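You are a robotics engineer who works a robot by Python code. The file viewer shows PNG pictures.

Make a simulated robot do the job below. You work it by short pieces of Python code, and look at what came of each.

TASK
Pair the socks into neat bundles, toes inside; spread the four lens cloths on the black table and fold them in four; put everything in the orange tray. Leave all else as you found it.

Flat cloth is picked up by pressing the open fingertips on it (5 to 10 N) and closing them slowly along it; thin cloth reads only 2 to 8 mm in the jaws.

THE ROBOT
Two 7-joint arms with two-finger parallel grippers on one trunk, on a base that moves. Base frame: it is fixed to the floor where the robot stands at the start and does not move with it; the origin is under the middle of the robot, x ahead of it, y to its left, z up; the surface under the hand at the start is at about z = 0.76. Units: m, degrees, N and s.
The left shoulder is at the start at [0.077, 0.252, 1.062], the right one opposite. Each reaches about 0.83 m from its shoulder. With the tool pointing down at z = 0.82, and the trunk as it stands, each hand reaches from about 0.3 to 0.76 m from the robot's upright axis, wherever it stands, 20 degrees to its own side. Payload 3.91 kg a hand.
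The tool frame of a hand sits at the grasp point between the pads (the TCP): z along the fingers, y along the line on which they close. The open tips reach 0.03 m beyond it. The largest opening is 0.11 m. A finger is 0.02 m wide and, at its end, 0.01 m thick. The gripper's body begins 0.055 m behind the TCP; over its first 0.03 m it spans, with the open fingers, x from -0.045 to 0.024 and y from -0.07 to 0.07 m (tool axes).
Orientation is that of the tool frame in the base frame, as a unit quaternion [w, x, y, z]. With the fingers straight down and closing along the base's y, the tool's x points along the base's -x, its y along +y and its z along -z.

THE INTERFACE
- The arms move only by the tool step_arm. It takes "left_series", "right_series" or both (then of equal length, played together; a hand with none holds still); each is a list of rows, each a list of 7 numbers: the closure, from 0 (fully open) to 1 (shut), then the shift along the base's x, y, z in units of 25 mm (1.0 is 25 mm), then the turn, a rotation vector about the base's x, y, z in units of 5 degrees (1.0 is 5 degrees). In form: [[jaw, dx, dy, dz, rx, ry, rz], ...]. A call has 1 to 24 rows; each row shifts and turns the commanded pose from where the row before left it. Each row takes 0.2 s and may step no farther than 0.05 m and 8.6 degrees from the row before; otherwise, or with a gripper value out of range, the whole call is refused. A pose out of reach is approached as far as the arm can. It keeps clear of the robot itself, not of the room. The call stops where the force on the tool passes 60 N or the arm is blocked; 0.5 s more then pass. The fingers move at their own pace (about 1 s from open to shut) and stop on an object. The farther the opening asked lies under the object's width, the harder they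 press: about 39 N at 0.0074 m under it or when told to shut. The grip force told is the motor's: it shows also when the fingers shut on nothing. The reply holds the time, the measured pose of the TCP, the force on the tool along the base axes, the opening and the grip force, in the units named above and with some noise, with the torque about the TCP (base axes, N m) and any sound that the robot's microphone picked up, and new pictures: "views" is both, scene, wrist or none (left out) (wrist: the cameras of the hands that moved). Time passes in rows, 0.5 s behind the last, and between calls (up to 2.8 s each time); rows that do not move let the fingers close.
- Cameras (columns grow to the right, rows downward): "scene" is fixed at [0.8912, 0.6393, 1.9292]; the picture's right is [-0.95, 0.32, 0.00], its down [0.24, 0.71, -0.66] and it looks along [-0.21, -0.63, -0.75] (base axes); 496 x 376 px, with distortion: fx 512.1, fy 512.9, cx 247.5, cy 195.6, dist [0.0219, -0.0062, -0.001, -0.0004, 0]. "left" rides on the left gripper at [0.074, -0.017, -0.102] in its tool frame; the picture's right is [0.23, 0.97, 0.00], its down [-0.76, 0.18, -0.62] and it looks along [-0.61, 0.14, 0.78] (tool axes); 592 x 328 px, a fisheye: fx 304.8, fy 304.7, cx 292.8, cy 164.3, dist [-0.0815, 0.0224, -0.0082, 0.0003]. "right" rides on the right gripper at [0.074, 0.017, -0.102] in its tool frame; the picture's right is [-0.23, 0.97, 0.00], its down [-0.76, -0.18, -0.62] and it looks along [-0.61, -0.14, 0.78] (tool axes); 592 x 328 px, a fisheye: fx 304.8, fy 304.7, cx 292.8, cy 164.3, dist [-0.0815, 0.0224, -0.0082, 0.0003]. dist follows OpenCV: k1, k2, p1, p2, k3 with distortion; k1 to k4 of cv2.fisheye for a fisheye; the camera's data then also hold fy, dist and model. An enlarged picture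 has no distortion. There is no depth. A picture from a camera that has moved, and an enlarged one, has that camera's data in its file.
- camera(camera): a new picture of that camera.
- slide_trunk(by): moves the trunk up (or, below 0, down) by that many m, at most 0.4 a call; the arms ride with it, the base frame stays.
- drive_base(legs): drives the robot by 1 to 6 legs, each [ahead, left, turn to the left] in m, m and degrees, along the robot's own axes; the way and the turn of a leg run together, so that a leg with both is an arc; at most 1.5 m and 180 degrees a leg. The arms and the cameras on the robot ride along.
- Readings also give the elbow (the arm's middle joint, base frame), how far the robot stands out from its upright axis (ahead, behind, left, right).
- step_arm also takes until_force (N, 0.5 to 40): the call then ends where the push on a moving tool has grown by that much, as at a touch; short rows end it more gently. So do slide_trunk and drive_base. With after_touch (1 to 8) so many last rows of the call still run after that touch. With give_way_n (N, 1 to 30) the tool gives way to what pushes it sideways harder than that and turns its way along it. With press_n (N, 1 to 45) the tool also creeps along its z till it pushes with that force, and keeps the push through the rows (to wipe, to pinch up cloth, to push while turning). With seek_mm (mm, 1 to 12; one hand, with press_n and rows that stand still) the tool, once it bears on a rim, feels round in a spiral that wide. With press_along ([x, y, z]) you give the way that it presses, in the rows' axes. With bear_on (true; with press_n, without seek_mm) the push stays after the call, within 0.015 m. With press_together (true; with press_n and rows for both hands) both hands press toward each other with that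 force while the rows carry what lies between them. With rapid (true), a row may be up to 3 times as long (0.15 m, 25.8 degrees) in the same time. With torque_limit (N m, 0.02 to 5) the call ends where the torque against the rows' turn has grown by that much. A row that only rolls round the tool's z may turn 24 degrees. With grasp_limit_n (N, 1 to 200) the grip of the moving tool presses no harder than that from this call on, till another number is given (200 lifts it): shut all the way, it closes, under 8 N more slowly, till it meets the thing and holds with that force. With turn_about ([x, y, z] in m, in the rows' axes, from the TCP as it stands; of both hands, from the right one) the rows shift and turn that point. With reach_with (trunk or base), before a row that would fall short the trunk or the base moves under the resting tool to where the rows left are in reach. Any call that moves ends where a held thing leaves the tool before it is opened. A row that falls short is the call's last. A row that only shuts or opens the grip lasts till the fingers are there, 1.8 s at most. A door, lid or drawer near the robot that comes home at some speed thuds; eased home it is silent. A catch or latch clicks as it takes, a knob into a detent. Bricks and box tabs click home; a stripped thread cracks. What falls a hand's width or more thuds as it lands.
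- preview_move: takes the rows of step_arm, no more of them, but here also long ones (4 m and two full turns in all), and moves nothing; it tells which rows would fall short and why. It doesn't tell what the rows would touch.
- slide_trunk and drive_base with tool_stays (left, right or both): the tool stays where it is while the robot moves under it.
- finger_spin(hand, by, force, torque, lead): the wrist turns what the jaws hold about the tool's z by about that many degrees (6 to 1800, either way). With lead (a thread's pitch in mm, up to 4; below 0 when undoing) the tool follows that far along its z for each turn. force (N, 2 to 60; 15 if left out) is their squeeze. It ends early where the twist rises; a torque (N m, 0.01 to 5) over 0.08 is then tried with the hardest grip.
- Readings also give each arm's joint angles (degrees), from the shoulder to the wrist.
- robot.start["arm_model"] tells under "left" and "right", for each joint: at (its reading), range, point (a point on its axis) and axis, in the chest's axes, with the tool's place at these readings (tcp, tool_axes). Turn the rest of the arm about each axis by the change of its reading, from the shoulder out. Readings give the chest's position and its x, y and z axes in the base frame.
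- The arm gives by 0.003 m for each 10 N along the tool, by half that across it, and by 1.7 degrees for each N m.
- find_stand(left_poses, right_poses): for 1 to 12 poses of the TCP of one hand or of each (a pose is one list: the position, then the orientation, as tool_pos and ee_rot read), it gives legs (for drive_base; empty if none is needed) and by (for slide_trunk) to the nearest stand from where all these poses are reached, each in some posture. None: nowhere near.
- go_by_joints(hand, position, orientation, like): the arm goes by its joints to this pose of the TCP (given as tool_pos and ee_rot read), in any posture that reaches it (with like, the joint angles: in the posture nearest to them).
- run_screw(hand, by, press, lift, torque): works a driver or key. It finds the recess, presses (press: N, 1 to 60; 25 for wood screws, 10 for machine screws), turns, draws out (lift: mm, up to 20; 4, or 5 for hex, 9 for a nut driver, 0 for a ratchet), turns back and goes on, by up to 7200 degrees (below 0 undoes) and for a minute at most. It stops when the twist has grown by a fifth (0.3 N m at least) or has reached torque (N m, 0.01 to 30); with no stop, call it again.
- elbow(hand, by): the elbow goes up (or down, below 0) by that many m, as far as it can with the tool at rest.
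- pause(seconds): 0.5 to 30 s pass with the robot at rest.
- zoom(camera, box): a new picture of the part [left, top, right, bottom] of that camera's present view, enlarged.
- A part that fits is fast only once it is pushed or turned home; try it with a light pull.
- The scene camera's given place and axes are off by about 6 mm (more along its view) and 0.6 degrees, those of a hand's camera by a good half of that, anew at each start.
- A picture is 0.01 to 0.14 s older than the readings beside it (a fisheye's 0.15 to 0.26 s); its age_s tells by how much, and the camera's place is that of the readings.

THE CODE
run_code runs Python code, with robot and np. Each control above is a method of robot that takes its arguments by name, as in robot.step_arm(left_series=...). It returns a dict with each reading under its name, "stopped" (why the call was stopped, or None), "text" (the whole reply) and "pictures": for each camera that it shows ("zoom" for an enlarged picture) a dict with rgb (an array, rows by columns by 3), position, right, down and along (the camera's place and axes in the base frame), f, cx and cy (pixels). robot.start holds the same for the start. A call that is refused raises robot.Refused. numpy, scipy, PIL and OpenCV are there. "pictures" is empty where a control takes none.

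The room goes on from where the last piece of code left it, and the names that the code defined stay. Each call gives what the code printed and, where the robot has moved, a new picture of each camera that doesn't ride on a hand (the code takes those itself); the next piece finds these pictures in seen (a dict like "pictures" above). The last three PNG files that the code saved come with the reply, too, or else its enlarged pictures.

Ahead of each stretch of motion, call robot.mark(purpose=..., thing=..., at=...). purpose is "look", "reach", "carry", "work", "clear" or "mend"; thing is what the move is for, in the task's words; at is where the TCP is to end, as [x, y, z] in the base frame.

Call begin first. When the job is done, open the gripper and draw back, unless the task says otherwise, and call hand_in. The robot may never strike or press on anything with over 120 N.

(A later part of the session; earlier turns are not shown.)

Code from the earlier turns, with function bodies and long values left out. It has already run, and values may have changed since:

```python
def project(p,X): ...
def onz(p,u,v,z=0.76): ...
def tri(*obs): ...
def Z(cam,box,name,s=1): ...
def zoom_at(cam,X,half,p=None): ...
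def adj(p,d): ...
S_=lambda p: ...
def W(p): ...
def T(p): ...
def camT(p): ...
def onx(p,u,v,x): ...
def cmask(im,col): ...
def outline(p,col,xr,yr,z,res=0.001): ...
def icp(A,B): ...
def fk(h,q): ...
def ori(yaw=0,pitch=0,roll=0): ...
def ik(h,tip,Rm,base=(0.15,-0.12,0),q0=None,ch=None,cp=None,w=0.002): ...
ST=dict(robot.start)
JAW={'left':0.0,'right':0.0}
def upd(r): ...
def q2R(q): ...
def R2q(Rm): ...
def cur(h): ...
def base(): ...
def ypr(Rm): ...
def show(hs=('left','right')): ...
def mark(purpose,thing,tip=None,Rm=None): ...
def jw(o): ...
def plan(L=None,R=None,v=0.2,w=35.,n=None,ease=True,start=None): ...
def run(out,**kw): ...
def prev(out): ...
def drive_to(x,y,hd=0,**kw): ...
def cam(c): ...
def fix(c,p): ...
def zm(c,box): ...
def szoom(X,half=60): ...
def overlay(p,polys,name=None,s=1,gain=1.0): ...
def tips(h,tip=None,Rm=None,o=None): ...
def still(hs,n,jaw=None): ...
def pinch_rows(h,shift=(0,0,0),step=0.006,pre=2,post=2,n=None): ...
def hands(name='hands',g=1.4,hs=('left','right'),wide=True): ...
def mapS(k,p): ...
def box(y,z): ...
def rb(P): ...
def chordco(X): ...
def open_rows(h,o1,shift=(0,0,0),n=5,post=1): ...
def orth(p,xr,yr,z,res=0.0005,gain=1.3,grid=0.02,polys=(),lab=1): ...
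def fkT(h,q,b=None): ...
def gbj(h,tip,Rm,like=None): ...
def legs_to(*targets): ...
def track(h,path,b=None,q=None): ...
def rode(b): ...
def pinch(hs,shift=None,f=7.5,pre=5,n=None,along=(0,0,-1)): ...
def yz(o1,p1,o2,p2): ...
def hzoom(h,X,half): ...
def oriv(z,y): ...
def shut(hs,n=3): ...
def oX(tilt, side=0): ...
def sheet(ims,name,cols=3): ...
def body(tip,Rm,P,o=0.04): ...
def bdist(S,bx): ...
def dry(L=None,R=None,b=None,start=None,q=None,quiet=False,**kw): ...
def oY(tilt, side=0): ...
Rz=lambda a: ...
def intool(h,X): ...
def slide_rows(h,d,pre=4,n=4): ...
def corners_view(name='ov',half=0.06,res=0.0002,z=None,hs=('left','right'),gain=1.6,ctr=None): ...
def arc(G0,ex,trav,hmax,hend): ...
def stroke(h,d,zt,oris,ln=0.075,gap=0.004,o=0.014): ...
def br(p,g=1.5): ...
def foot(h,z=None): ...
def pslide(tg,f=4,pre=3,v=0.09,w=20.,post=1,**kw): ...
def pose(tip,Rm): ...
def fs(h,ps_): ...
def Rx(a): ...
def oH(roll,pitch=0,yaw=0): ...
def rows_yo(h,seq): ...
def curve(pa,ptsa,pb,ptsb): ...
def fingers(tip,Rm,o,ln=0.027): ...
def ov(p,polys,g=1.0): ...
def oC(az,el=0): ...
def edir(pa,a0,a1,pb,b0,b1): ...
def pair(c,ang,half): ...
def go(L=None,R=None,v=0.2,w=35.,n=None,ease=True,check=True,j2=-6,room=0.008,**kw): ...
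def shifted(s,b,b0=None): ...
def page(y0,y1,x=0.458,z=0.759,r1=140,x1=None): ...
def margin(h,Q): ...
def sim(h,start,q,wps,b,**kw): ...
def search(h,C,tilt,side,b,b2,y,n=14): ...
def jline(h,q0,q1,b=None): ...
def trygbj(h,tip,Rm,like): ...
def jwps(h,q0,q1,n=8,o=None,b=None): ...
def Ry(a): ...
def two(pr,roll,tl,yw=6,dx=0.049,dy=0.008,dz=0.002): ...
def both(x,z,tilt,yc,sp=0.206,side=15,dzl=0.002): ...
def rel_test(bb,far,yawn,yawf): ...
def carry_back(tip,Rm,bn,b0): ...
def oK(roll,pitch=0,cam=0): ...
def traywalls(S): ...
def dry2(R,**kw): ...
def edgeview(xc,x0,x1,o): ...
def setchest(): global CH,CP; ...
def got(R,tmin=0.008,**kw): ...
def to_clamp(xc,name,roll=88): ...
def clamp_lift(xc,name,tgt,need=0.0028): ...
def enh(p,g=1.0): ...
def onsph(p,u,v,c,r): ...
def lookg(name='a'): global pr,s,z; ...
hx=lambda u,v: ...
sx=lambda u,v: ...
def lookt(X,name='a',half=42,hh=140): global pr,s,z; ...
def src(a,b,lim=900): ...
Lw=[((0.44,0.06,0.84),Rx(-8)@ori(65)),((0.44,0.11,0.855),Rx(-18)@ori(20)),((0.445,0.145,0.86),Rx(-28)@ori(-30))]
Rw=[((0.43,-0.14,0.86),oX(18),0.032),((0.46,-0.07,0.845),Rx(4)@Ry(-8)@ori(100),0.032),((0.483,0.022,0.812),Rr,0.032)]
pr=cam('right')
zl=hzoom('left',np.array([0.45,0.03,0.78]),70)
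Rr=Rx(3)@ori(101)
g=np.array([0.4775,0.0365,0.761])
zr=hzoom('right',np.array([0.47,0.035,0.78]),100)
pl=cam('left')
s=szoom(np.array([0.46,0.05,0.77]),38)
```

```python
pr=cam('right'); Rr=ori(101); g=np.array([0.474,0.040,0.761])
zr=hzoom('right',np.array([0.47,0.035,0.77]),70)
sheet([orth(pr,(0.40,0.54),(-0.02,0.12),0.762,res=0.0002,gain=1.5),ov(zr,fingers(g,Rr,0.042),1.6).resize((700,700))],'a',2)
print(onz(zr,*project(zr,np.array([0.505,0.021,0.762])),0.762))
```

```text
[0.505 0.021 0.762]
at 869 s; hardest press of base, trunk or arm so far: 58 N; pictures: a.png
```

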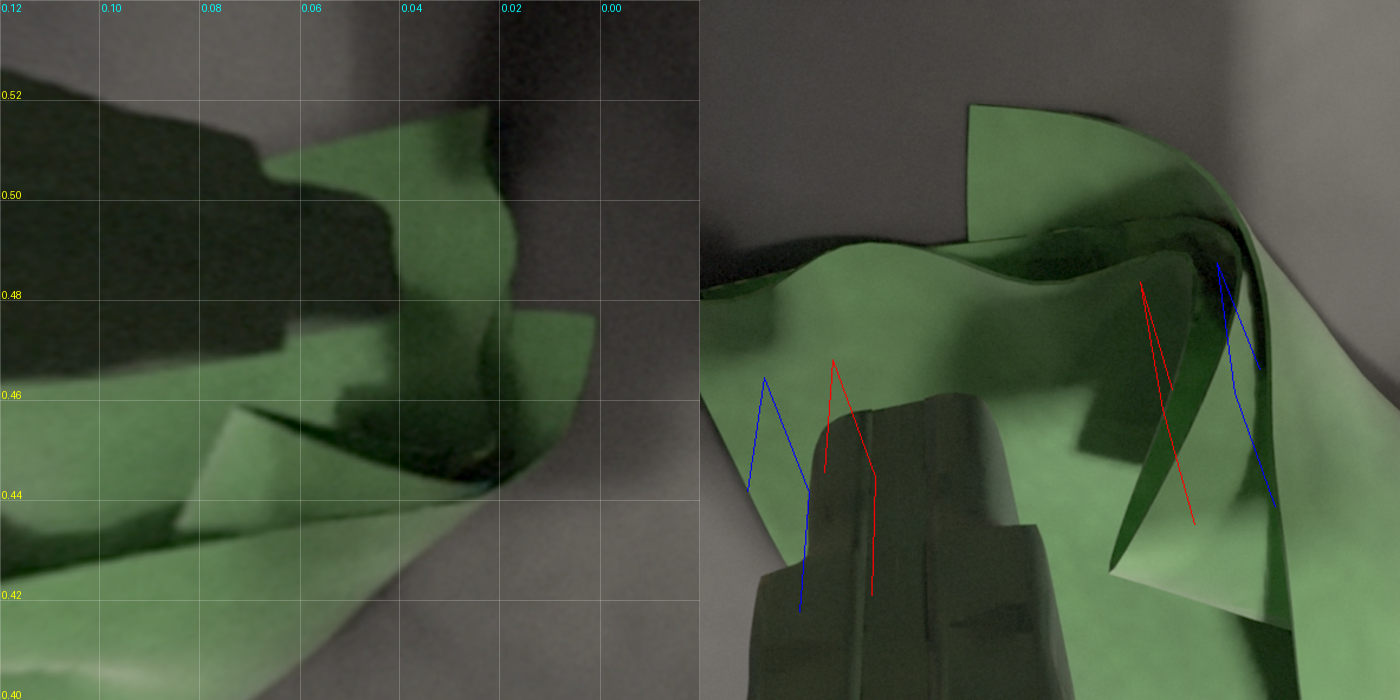

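```python
Rr=Rz(11)@Ry(2.0)@ori(90)
t0=T(ST['right_wrist_torque']).copy(); f0=T(ST['right_wrist_force']).copy()
mark('mend','green lens cloth',(0.484,0.042,0.762),Rr)
go(R=[((0.49,0.038,0.787),Rr,0.037),((0.484,0.042,0.766),Rr,0.037)],v=0.06)
t0=T(ST['right_wrist_torque']).copy(); f0=T(ST['right_wrist_force']).copy()
run({'right':np.array([[JAW['right'],0,0,0,0,0,0]]*5,float)},press_n=7.5,press_along=[0,0,-1],bear_on=True); show(['right'])
df=T(ST['right_wrist_force'])-f0; dt=T(ST['right_wrist_torque'])-t0
print(df.round(2),dt.round(3),'centre of pressure dx,dy',(-(dt[1]+0.03*df[0])/df[2]).round(4),((dt[0]-0.03*df[1])/df[2]).round(4))
zr=hzoom('right',np.array([0.484,0.04,0.765]),70); br(zr,1.6).save('a.png')
```

```text
t 871.3 stopped None base [-0.08  -0.001  0.064]
  right tip [0.4846 0.042  0.7621] ypr [100.8   0.1   1.8] F [-0.3 -1.4  7.9] open 0.037 grip 0.1 q [120, -1, -100, 61, 94, -81, -38] elb [ 0.33 -0.21  1.04]
  > right joints allow a turn about the tool's z of: [210.0, -130.0]
  > hardest press of base, trunk or arm so far: 58 N
  > stops so far: 1
[-1.03 -0.89  7.8 ] [-0.038 -0.038  0.   ] centre of pressure dx,dy 0.0089 -0.0014
at 871 s; hardest press of base, trunk or arm so far: 58 N; pictures: scene, a.png
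```

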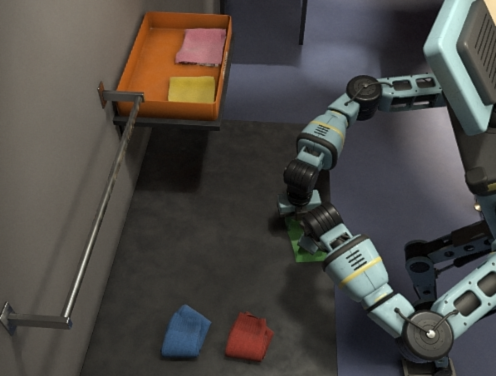

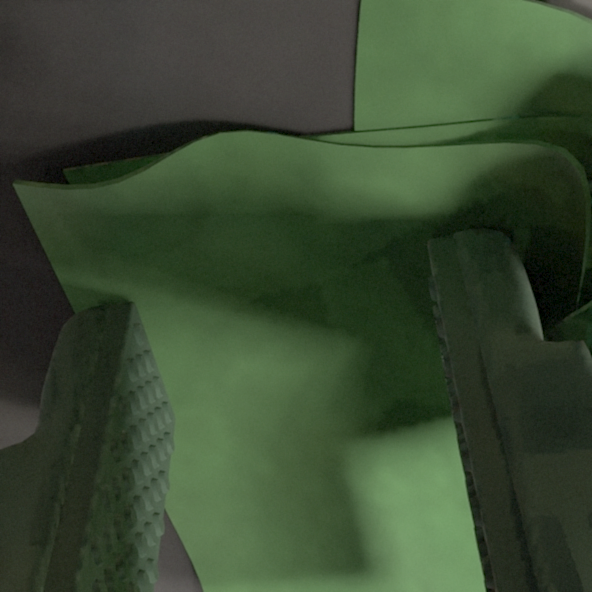

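```python
pinch(['right'],f=7.5,pre=1,n=5); show(['right'])
if ST['right_opening']>0.0008:
    go(R=[((0.488,0.032,0.80),ori(98))],v=0.07); show(['right'])
zr=hzoom('right',np.array([0.48,0.035,0.78]),100); pl=cam('left'); s=szoom(np.array([0.46,0.05,0.77]),38)
sheet([br(zr,1.6),br(pl,1.6),br(s,1.5)],'a',3)
```

```text
t 878.9 stopped None base [-0.08  -0.001  0.064]
  right tip [0.4842 0.0425 0.762 ] ypr [100.8   0.1   1.7] F [ 0.9 -0.7  7.7] open 0.0022 grip 17.6 q [119, -2, -100, 61, 94, -81, -38] elb [ 0.33 -0.21  1.03]
  > right joints allow a turn about the tool's z of: [210.0, -130.0]
  > hardest press of base, trunk or arm so far: 58 N
  > stops so far: 1
t 880.3 stopped None base [-0.08  -0.001  0.064]
  right tip [0.4875 0.0315 0.7963] ypr [98.1 -0.1  0.6] F [ 0.3 -0.3 -0.2] open 0.0022 grip 18.4 q [122, 2, -98, 65, 94, -83, -34] elb [ 0.33 -0.23  1.05]
  > right joints allow a turn about the tool's z of: [210.0, -130.0]
  > hardest press of base, trunk or arm so far: 58 N
  > stops so far: 1
at 880 s; hardest press of base, trunk or arm so far: 58 N; pictures: scene, a.png
```

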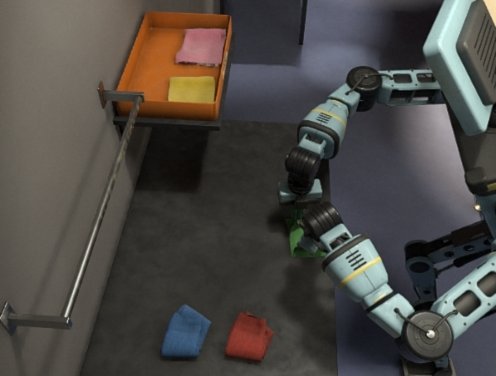

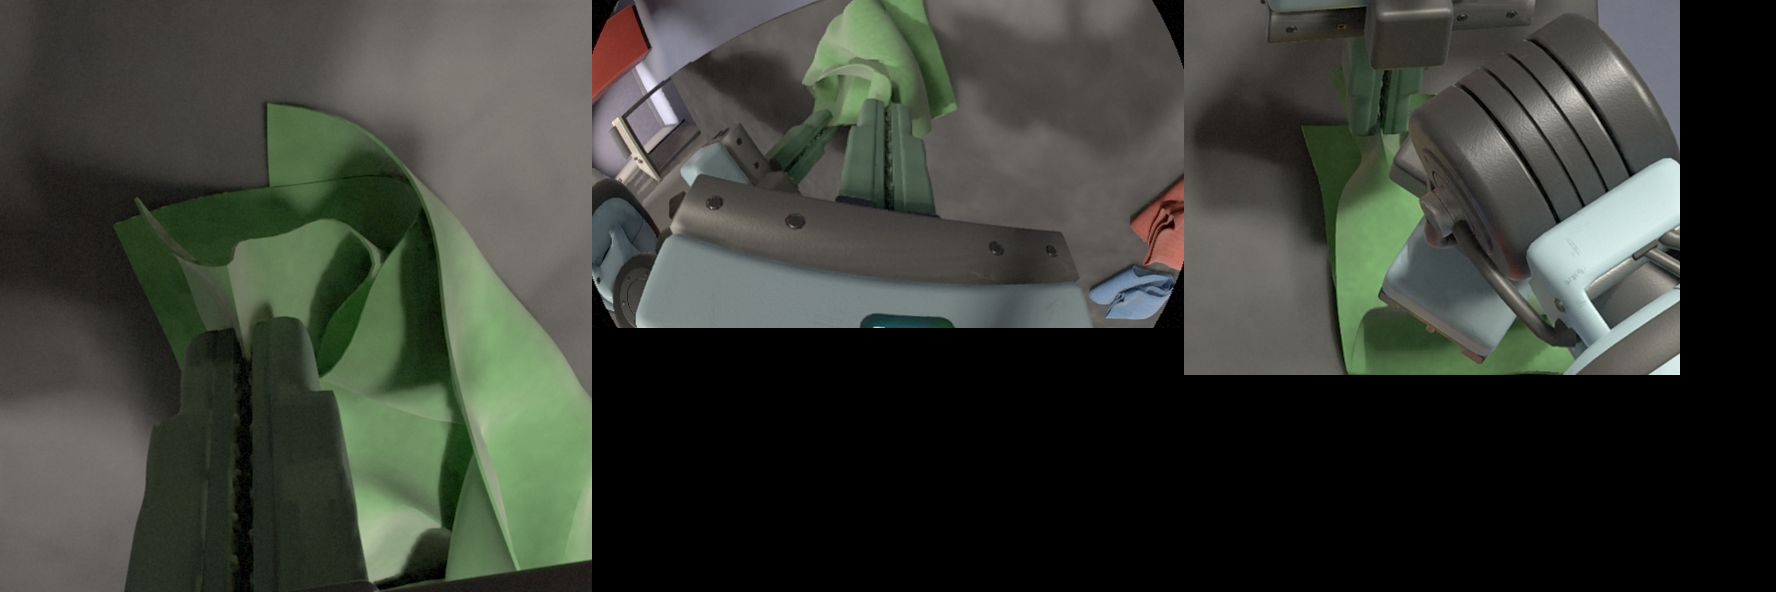

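```python
Lw=[((0.47,0.155,0.90),Rx(-18)@Ry(-5)@ori(-60)),((0.53,0.158,0.98),oY(15,-8)),((0.60,0.158,1.01),oY(28,-8))]
Rw=[((0.495,-0.015,0.86),Rx(3)@Ry(-5)@ori(94)),((0.535,-0.075,0.965),oX(15,8)),((0.60,-0.096,1.006),oX(28,8))]
d=dry(L=Lw,R=Rw,v=0.14,w=40); print(d['q'])
mark('work','green lens cloth',(0.445,0.158,0.775),oY(30,-8))
go(L=Lw,R=Rw,v=0.14,w=40); setchest(); show()
pr=cam('right'); pl=cam('left'); s=szoom(np.array([0.60,0.03,0.90]),70)
sheet([br(pl,1.5),br(pr,1.5),br(s,1.3)],'a',3)
```

```text
left n 14 err 0.0002 min [101, 29, -68, 80, 72, -98, -44] max [124, 43, -61, 101, 94, -83, 23] elb [0.3  0.39 1.08] {}
right n 14 err 0.0002 min [122, 1, -98, 65, 85, -83, -36] max [138, 25, -91, 84, 94, -76, -27] elb [ 0.3  -0.36  1.15] {}
   hand-hand 0.048
{'left': array([124.3773,  28.6061, -67.5415,  80.0273,  71.6429, -88.7993, -44.1095]), 'right': array([138.3372,  23.938 , -90.9024,  77.6417,  85.0945, -75.6373, -36.2639])}
t 883.5 stopped None base [-0.08  -0.001  0.064]
  left tip [0.6005 0.1582 1.01  ] ypr [-94.    6.8  28. ] F [1.6 0.7 2.7] open 0.0016 grip 24.7 q [124, 28, -67, 80, 72, -89, -45] elb [0.3  0.39 1.08]
  right tip [ 0.6    -0.0962  1.0065] ypr [ 93.6   7.1 -28.5] F [ 0.2 -0.2  0.1] open 0.0022 grip 17.6 q [139, 24, -91, 78, 85, -75, -36] elb [ 0.3  -0.36  1.15]
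  > left joints allow a turn about the tool's z of: [130.0, -240.0]
  > right joints allow a turn about the tool's z of: [210.0, -130.0]
  > hardest press of base, trunk or arm so far: 58 N
  > stops so far: 1
at 886 s; hardest press of base, trunk or arm so far: 58 N; pictures: scene, a.png
```

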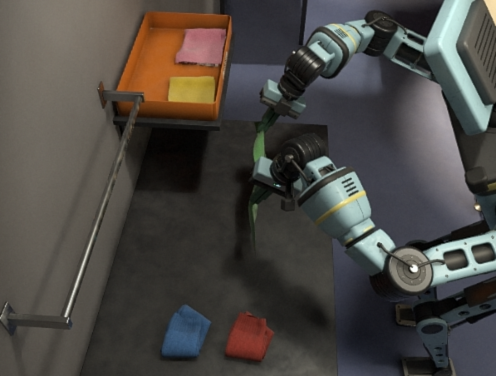

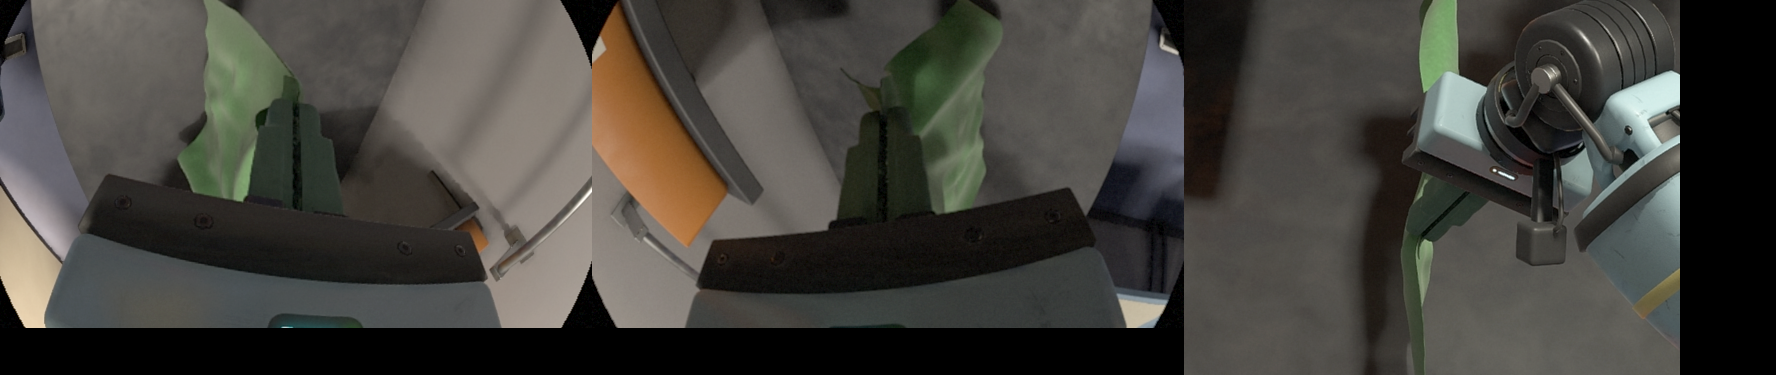

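```python
yl,yr=0.159,-0.098
Ws=[(0.655,0.995,35),(0.662,0.962,35),(0.625,0.915,32),(0.55,0.85,28),(0.485,0.80,22),(0.448,0.775,18)]
L=[((x,yl,z_+0.003),oY(t,-6)) for x,z_,t in Ws]; R=[((x,yr,z_-0.002),oX(t,6)) for x,z_,t in Ws]
d=dry(L=L,R=R,v=0.13,w=40); print(d['q'])
go(L=L,R=R,v=0.13,w=40); setchest(); show()
pr=cam('right'); pl=cam('left'); s=szoom(np.array([0.53,0.03,0.76]),85)
sheet([br(pl,1.5),br(pr,1.5),br(s,1.3)],'a',3)
```

```text
left n 17 err 0.0001 min [101, 25, -77, 71, 59, -89, -48] max [124, 42, -67, 114, 72, -77, -22] elb [0.24 0.46 0.97] {}
right n 17 err 0.0001 min [123, 19, -104, 68, 68, -75, -39] max [139, 33, -91, 111, 85, -65, -8] elb [ 0.29 -0.41  1.05] {'shelf': 0.028}
   hand-hand 0.183
{'left': array([101.0331,  42.3414, -76.9217, 113.5964,  60.4888, -82.4565, -21.9838]), 'right': array([ 122.5439,   33.1927, -103.9422,  110.5507,   67.6343,  -68.0199,   -7.5136])}
t 891.5 stopped None base [-0.08  -0.001  0.064]
  left tip [0.4473 0.1587 0.778 ] ypr [-91.5   5.7  18. ] F [1.1 0.3 1.7] open 0.0016 grip 23.9 q [102, 42, -78, 114, 61, -82, -21] elb [0.24 0.46 0.97]
  right tip [ 0.4478 -0.0977  0.7728] ypr [ 91.8   5.9 -18. ] F [ 0.2 -0.5  0.4] open 0.0022 grip 18.4 q [123, 33, -104, 111, 68, -68, -8] elb [ 0.29 -0.41  1.05]
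  > left joints allow a turn about the tool's z of: [160.0, -220.0]
  > right joints allow a turn about the tool's z of: [220.0, -170.0]
  > hardest press of base, trunk or arm so far: 58 N
  > stops so far: 1
at 892 s; hardest press of base, trunk or arm so far: 58 N; pictures: scene, a.png
```

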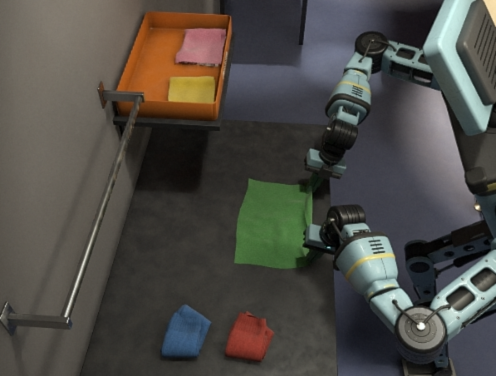

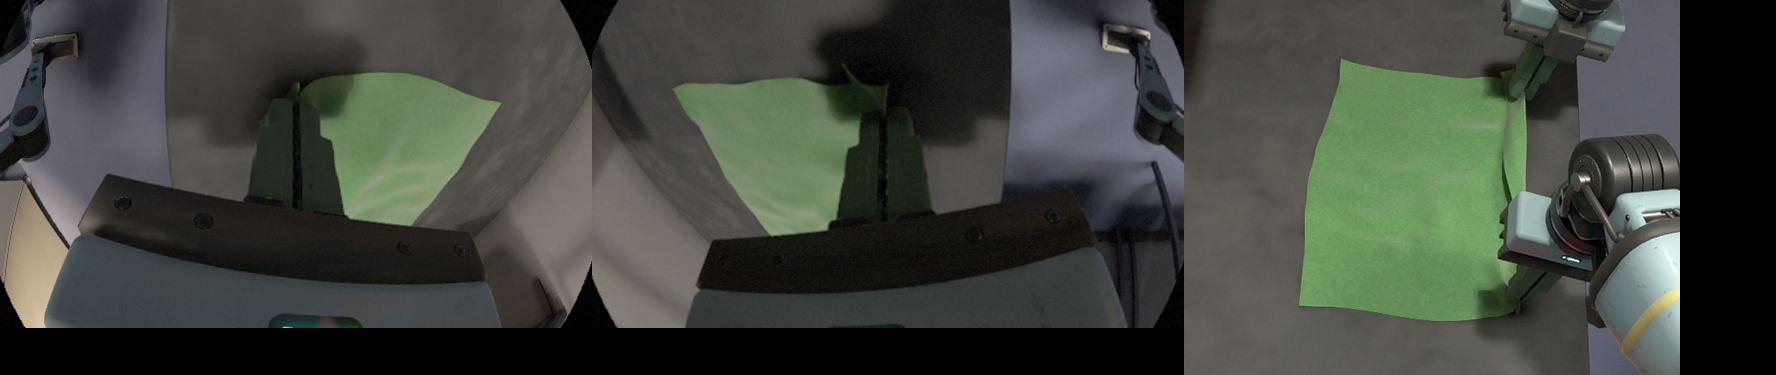

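```python
s=szoom(np.array([0.46,-0.02,0.77]),45); zr=hzoom('right',np.array([0.455,-0.10,0.772]),55); zl=hzoom('left',np.array([0.45,0.16,0.775]),55)
sheet([br(s,1.4).resize((783,592)),br(zr,1.7),br(zl,1.7)],'a',3)
```

```text
at 892 s; hardest press of base, trunk or arm so far: 58 N; pictures: a.png
```

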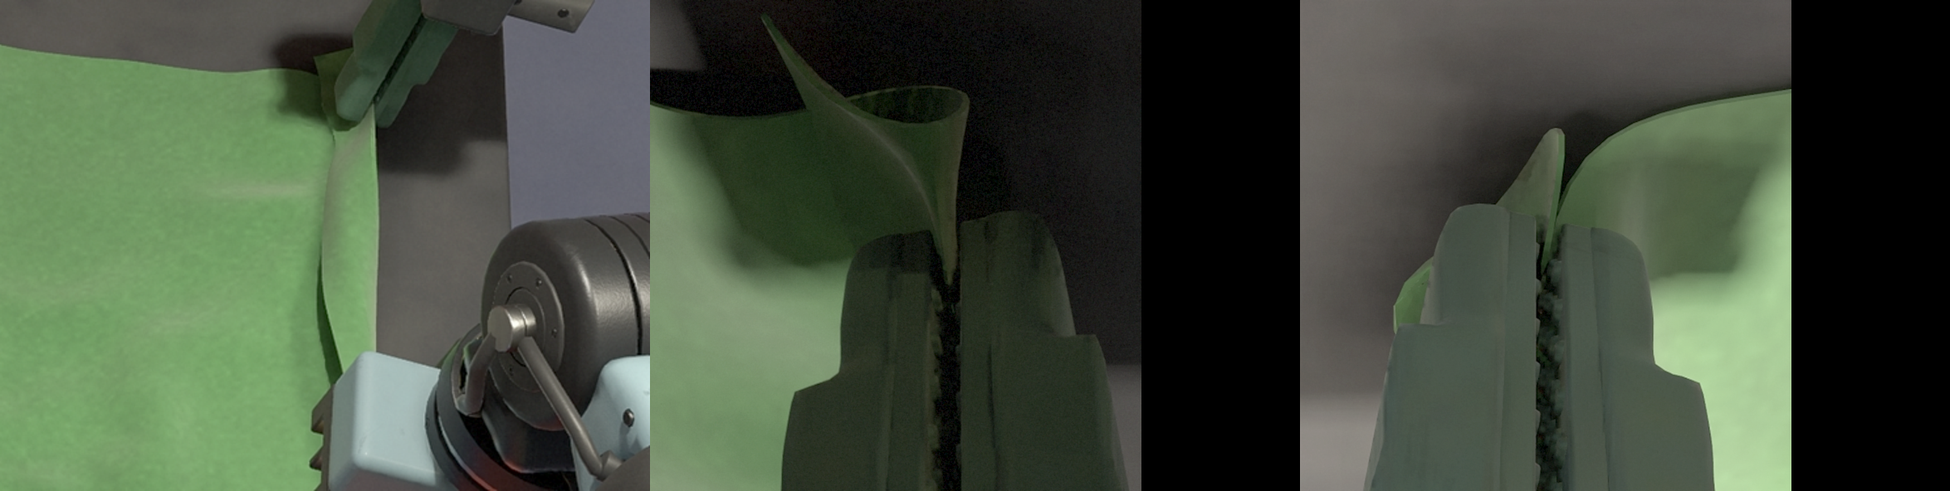

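```python
pL=cur('left')[0].copy(); pR=cur('right')[0].copy()
mark('clear','green lens cloth',pR+[-0.03,0,0.035],oX(18))
L=[(pL+[-0.003,0,-0.003],oY(18,-6),0.012),(pL+[-0.012,0,-0.003],oY(18,-6),0.014),(pL+[-0.028,0.001,0.004],oY(18,-6),0.014),(pL+[-0.032,0.003,0.035],oY(14,-5),0.02)]
R=[(pR+[-0.003,0,0.001],oX(20,6),0.012),(pR+[-0.014,0,0.002],oX(22,6),0.014),(pR+[-0.036,-0.001,0.006],oX(22,6),0.014),(pR+[-0.04,-0.003,0.035],oX(16,5),0.02)]
go(L=L,R=R,v=0.045,ease=False)
mark('reach','green lens cloth',(0.52,-0.098,0.762),oX(0))
go(L=[((0.46,0.162,0.825),oY(8,-3),0.034),((0.515,0.16,0.815),oY(0),0.048)],R=[((0.46,-0.10,0.82),oX(8,3),0.034),((0.515,-0.098,0.81),oX(0),0.048)],v=0.15); setchest(); show()
pr=cam('right'); pl=cam('left'); s=szoom(np.array([0.53,0.03,0.76]),85)
sheet([orth(pl,(0.37,0.68),(0.08,0.22),0.766,res=0.0004,gain=1.5,polys=foot('left')),orth(s,(0.37,0.68),(-0.16,0.22),0.76,res=0.0004,gain=1.3),orth(pr,(0.37,0.68),(-0.16,-0.02),0.761,res=0.0004,gain=1.6,polys=foot('right'))],'a',3)
```

```text
t 895.3 stopped None base [-0.08  -0.001  0.064]
  left tip [0.5146 0.1597 0.815 ] ypr [-89.9   0.1  -0.3] F [ 0.2 -0.1  0.2] open 0.0483 grip 0.0 q [112, 27, -77, 79, 79, -97, -39] elb [0.3  0.38 1.01]
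  right tip [ 0.5145 -0.0975  0.8098] ypr [89.9  0.   0.3] F [ 0.  -0.1 -0.1] open 0.0481 grip 0.0 q [125, 19, -99, 75, 95, -82, -34] elb [ 0.32 -0.33  1.07]
  > left joints allow a turn about the tool's z of: [130.0, -220.0]
  > right joints allow a turn about the tool's z of: [210.0, -130.0]
  > hardest press of base, trunk or arm so far: 58 N
  > stops so far: 1
at 895 s; hardest press of base, trunk or arm so far: 58 N; pictures: scene, a.png
```

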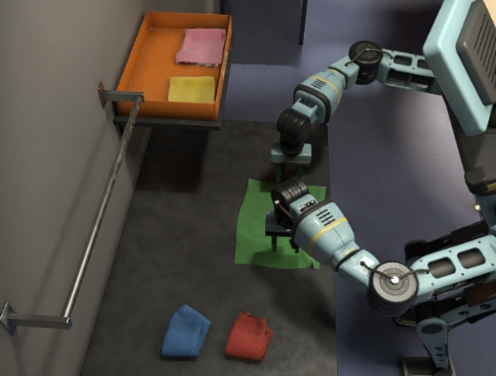

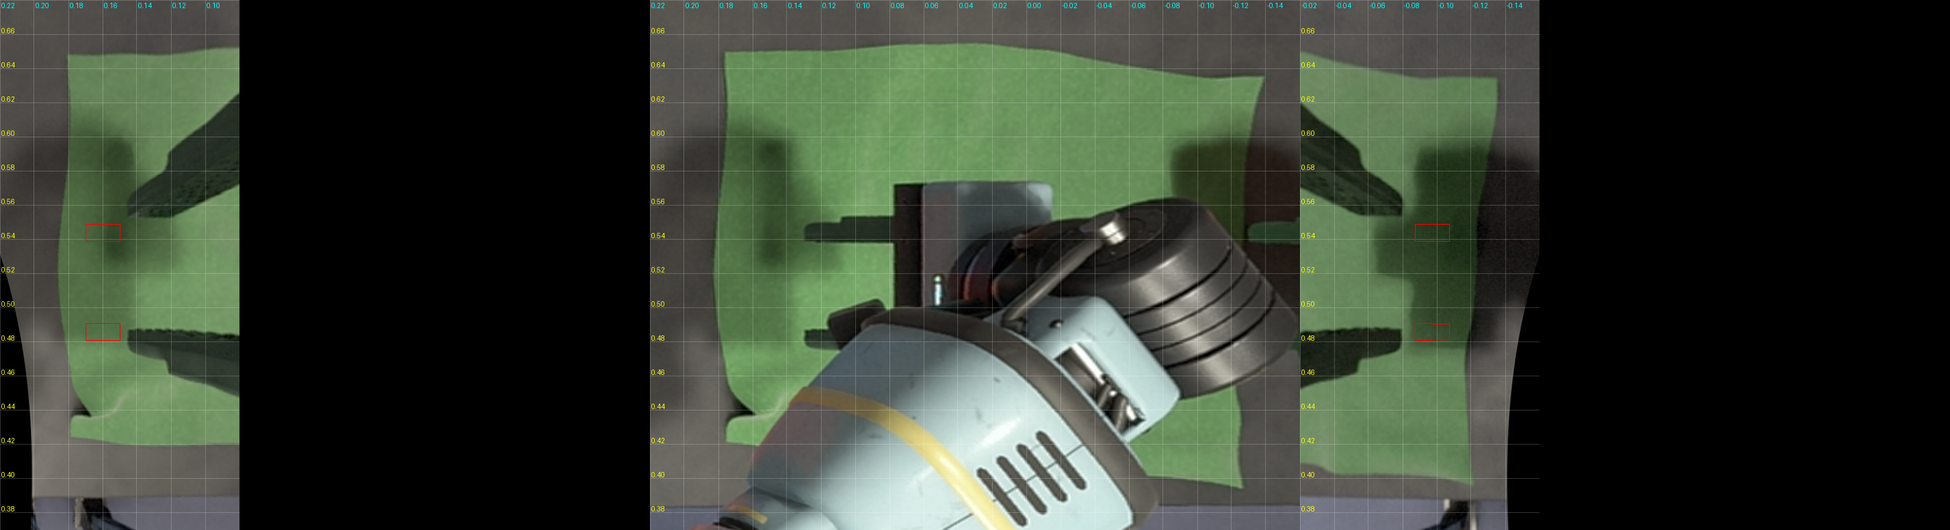

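```python
zl=hzoom('left',np.array([0.44,0.16,0.77]),40); s2=szoom(np.array([0.44,0.16,0.765]),18)
sheet([br(zl,1.5),br(s2,1.4).resize((783,592))],'a',2)
```

```text
at 895 s; hardest press of base, trunk or arm so far: 58 N; pictures: a.png
```

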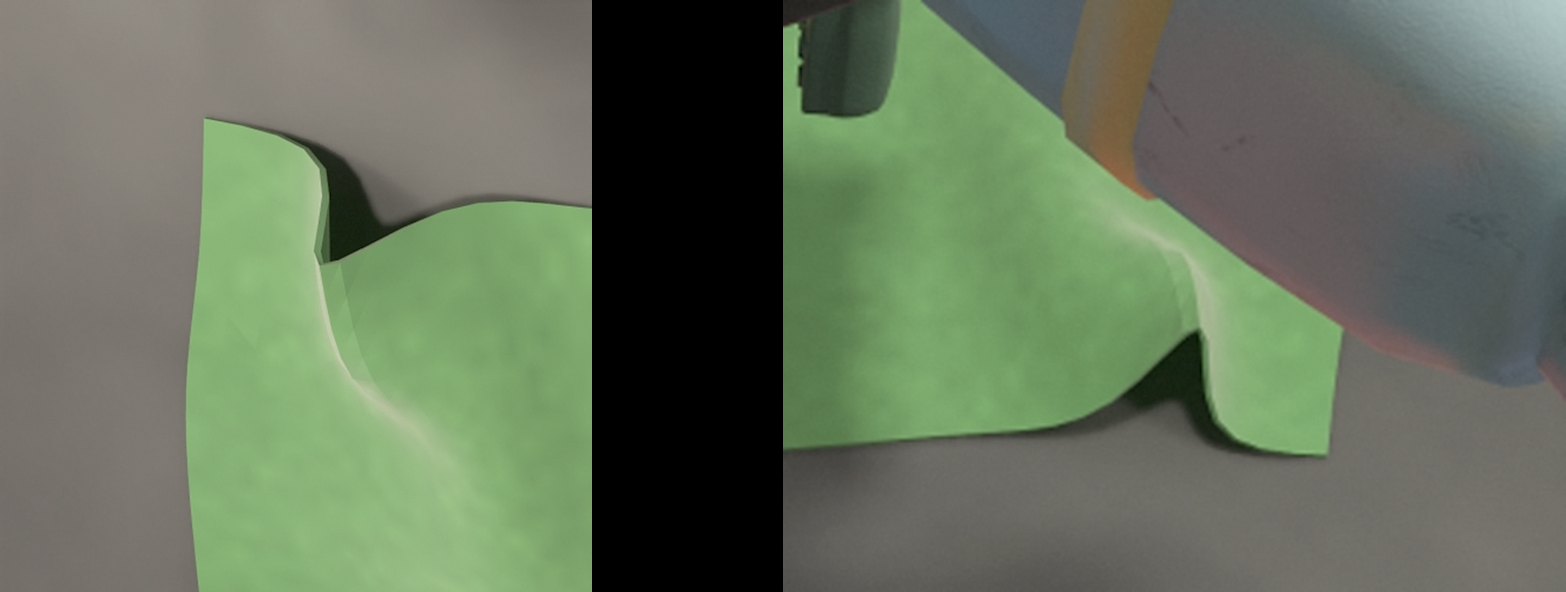

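```python
mark('work','green lens cloth',(0.431,0.167,0.767),oY(0))
go(L=[((0.445,0.166,0.80),oY(0),0.012),((0.4375,0.167,0.772),oY(0),0.012)],v=0.12)
d_=W([-0.0075/4,0,0])/0.025
rows=[[JAW['left'],0,0,0,0,0,0]]*4+[[jw(o),*d_,0,0,0] for o in(0.017,0.022,0.027,0.032)]+[[jw(0.032),0,0,0,0,0,0]]
run({'left':np.array(rows,float)},press_n=5,press_along=[0,0,-1]); show(['left'])
mark('reach','green lens cloth',(0.528,0.162,0.767),oY(0))
go(L=[((0.432,0.167,0.795),oY(0),0.034),((0.48,0.165,0.812),oY(0),0.044),((0.527,0.162,0.805),Rz(-2.6)@oY(0),0.048)],v=0.13); show(['left'])
pl=cam('left'); pr=cam('right')
sheet([orth(pl,(0.37,0.68),(0.08,0.22),0.766,res=0.0004,gain=1.5,polys=foot('left')),orth(pr,(0.37,0.68),(-0.16,-0.02),0.761,res=0.0004,gain=1.6,polys=foot('right')),br(hzoom('left',np.array([0.44,0.16,0.77]),40),1.5)],'a',3)
```

```text
t 899.2 stopped None base [-0.08  -0.001  0.064]
  left tip [0.4318 0.1669 0.7655] ypr [-90.4  -0.2   0.4] F [ 1.2 -0.2  3.9] open 0.0319 grip 0.3 q [104, 36, -77, 102, 75, -94, -27] elb [0.26 0.43 0.97]
  > left joints allow a turn about the tool's z of: [140.0, -210.0]
  > hardest press of base, trunk or arm so far: 58 N
  > stops so far: 1
t 901.1 stopped None base [-0.08  -0.001  0.064]
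  left tip [0.5254 0.1623 0.8029] ypr [-92.3   0.1  -0.3] F [0.2 0.1 0.3] open 0.0483 grip 0.0 q [110, 25, -75, 76, 77, -96, -44] elb [0.3  0.37 1.  ]
  > left joints allow a turn about the tool's z of: [120.0, -220.0]
  > hardest press of base, trunk or arm so far: 58 N
  > stops so far: 1
at 901 s; hardest press of base, trunk or arm so far: 58 N; pictures: scene, a.png
```

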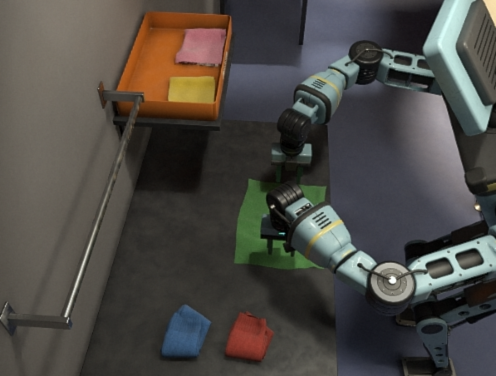

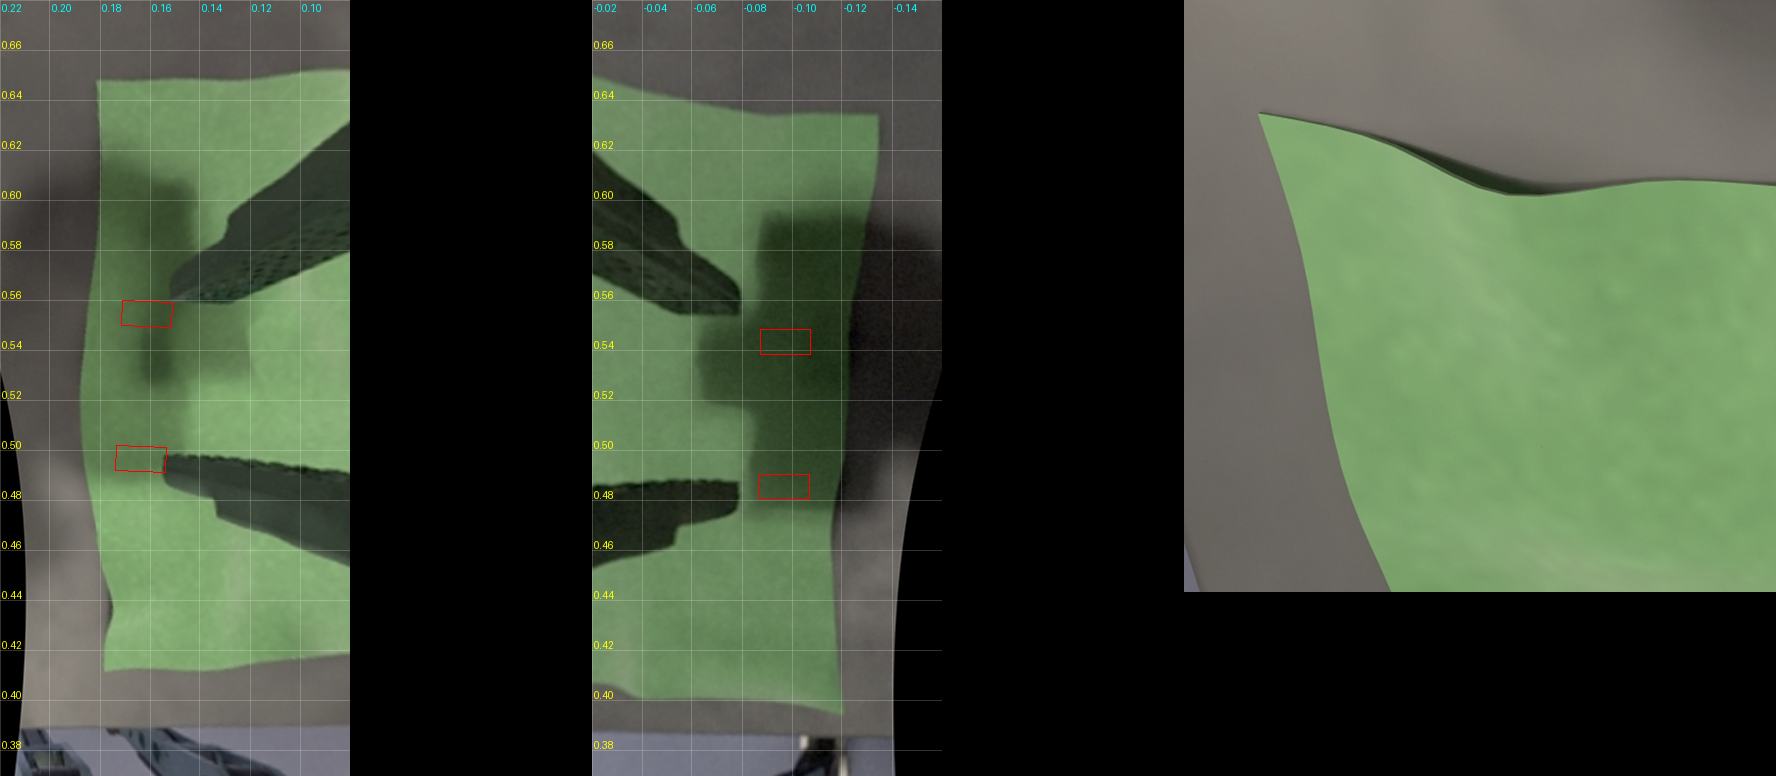

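```python
mark('work','green lens cloth',(0.532,0.162,0.766),oY(0))
go(L=[((0.532,0.162,0.769),Rz(-2.8)@oY(0))],R=[((0.519,-0.098,0.764),Rz(-2.8)@oX(0))],v=0.09)
pinch(['left','right'],f=8,pre=4); show()
pl=cam('left'); pr=cam('right')
sheet([br(pl,1.5),br(pr,1.5)],'a',2)
bn=(-0.09,-0.20,0); b0=base(); sh=np.array([bn[0]-b0[0],bn[1]-b0[1],0])
yr=-0.398; yl=yr+0.2603
eL=np.array([0.355,yl,0.90])-sh; eR=np.array([0.355,yr,0.896])-sh
L=[((0.53,0.162,0.83),None),((0.48,0.13,0.895),oY(3)),(eL,oY(0))]; R=[((0.518,-0.098,0.826),None),((0.476,-0.13,0.891),oX(3)),(eR,oX(0))]
s_=dry(L,R,v=0.15); s_=shifted(s_,bn)
s_=dry([((0.352,yl,0.85),oY(0)),((0.44,yl,0.795),None),((0.51,yl,0.773),None)],[((0.352,yr,0.846),oX(0)),((0.44,yr,0.791),None),((0.51,yr,0.769),None)],b=bn,**s_); print(s_['q'])
```

```text
t 911.1 stopped None base [-0.08  -0.001  0.064]
  left tip [0.5328 0.1618 0.7663] ypr [-92.8  -0.    0.4] F [-0.2  0.5  6.9] open 0.0022 grip 25.3 q [107, 24, -77, 72, 74, -92, -47] elb [0.3  0.36 0.98]
  right tip [ 0.5187 -0.0979  0.7612] ypr [87.1  0.2  0. ] F [ 0.3 -1.   9. ] open 0.0022 grip 17.0 q [120, 18, -100, 72, 91, -79, -33] elb [ 0.32 -0.33  1.04]
  > left joints allow a turn about the tool's z of: [120.0, -230.0]
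  > right joints allow a turn about the tool's z of: [200.0, -130.0]
  > hardest press of base, trunk or arm so far: 58 N
  > stops so far: 1
left n 12 err 0.0001 min [107, 21, -77, 73, 74, -108, -46] max [116, 26, -70, 108, 88, -92, -5] elb [0.31 0.35 1.02] {}
right n 12 err 0.0001 min [120, 19, -100, 73, 91, -90, -33] max [135, 48, -94, 119, 100, -79, -20] elb [ 0.23 -0.48  1.11] {}
   hand-hand 0.14
left n 8 err 0.0 min [108, 12, -78, 68, 74, -108, -36] max [115, 23, -70, 110, 88, -93, -5] elb [0.31 0.09 0.99] {}
right n 8 err 0.0 min [121, 32, -100, 79, 90, -90, -43] max [135, 49, -94, 120, 100, -79, -19] elb [ 0.28 -0.6   1.05] {}
   hand-hand 0.14
{'left': array([108.8025,  11.7382, -78.3059,  67.7108,  74.243 , -92.8999, -35.9611]), 'right': array([121.034 ,  31.7517, -99.8595,  78.752 ,  90.8553, -79.3436, -42.8182])}
at 911 s; hardest press of base, trunk or arm so far: 58 N; pictures: scene, a.png
```

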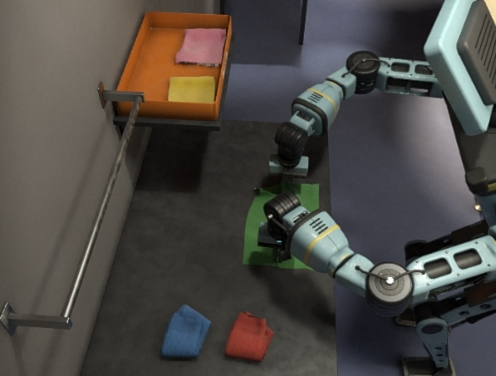

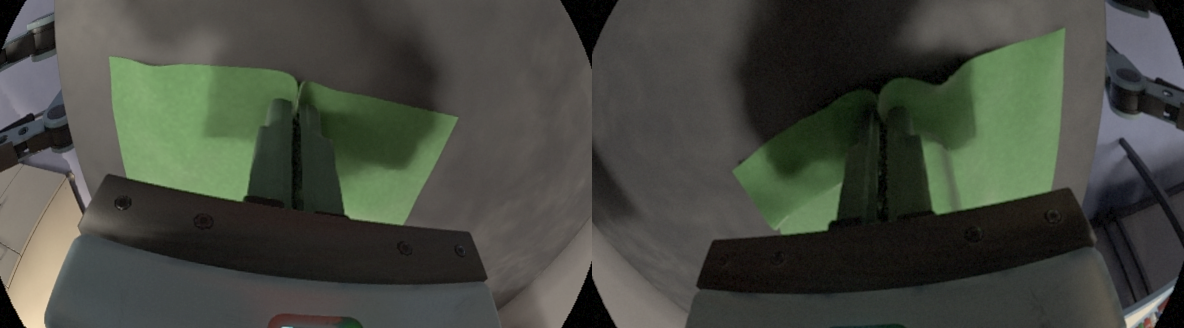

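```python
bn=(-0.10,-0.19,0); b0=base(); sh=np.array([bn[0]-b0[0],bn[1]-b0[1],0])
yr=-0.408; yl=yr+0.2595
eL=np.array([0.355,yl,0.895])-sh; eR=np.array([0.355,yr,0.891])-sh
L=[((0.53,0.1615,0.83),None),((0.48,0.125,0.89),oY(3)),(eL,oY(0))]; R=[((0.518,-0.098,0.826),None),((0.476,-0.134,0.886),oX(3)),(eR,oX(0))]
mark('work','green lens cloth',(0.50,yr,0.769),oX(0))
go(L,R,v=0.15); drive_to(*bn); setchest(); show()
pl=cam('left'); pr=cam('right'); s=szoom(np.array([0.37,-0.28,0.83]),70)
sheet([br(pl,1.5),br(pr,1.5),br(s,1.4)],'a',3)
```

```text
t 916.9 stopped None base [-0.105 -0.186  0.164]
  left tip [ 0.3554 -0.1462  0.8906] ypr [-89.8   0.1  -0.5] F [0.4 0.1 0.2] open 0.0022 grip 25.5 q [120, 20, -78, 104, 91, -101, -6] elb [0.3  0.15 1.05]
  right tip [ 0.3558 -0.4062  0.8866] ypr [90.1  0.1 -0.1] F [ 0.5 -0.7  0.3] open 0.0022 grip 16.2 q [134, 51, -94, 117, 98, -90, -24] elb [ 0.21 -0.68  1.1 ]
  > hardest press of base, trunk or arm so far: 58 N
  > stops so far: 1
at 917 s; hardest press of base, trunk or arm so far: 58 N; pictures: scene, a.png
```

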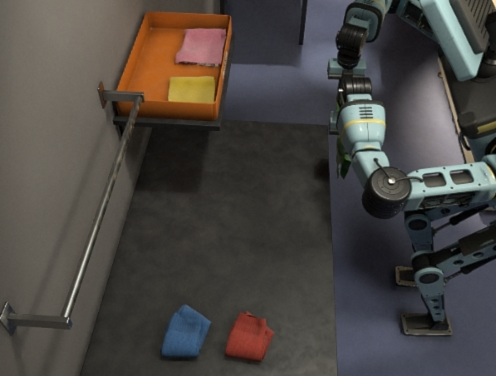

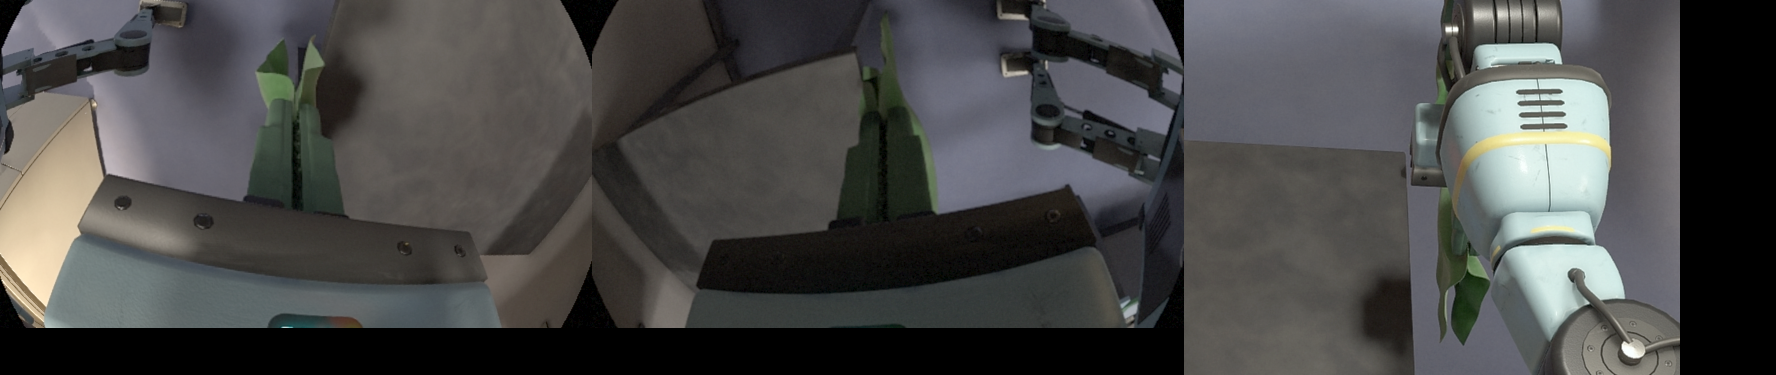

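```python
L2=[((0.345,yl,0.85),oY(0)),((0.385,yl,0.828),None),((0.44,yl,0.795),None),((0.50,yl,0.773),None)]
R2=[((0.345,yr,0.846),oX(0)),((0.385,yr,0.824),None),((0.44,yr,0.791),None),((0.50,yr,0.769),None)]
go(L=L2,R=R2,v=0.1); setchest(); show()
ps=szoom((0.45,-0.28,0.77),70); pl=cam('left'); pr=cam('right')
sheet([br(pl,1.5),br(pr,1.6),br(ps,1.4)],'a',3)
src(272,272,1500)
```

```text
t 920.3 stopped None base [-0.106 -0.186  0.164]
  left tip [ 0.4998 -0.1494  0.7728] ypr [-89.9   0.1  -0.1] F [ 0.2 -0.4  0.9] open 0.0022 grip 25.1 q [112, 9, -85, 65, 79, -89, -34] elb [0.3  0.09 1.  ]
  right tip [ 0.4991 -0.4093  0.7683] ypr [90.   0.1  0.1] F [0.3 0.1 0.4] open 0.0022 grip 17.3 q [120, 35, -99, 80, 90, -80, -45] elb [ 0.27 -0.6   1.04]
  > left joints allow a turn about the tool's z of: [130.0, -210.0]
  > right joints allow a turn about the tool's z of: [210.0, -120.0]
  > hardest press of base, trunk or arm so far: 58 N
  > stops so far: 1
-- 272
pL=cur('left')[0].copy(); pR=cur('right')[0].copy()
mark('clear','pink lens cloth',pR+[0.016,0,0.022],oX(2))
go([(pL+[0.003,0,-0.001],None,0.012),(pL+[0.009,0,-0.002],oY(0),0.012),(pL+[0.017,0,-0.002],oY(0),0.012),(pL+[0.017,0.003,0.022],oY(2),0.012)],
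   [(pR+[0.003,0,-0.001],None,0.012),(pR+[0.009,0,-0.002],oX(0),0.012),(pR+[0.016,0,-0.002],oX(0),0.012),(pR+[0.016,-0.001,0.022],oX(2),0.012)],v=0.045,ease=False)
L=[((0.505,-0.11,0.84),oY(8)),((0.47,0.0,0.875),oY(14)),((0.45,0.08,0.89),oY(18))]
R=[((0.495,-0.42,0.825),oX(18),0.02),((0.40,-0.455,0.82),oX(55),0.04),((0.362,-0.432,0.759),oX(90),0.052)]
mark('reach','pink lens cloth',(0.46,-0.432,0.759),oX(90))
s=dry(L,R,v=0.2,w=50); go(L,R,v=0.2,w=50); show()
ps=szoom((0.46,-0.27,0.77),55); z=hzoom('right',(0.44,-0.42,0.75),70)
at 920 s; hardest press of base, trunk or arm so far: 58 N; pictures: scene, a.png
```

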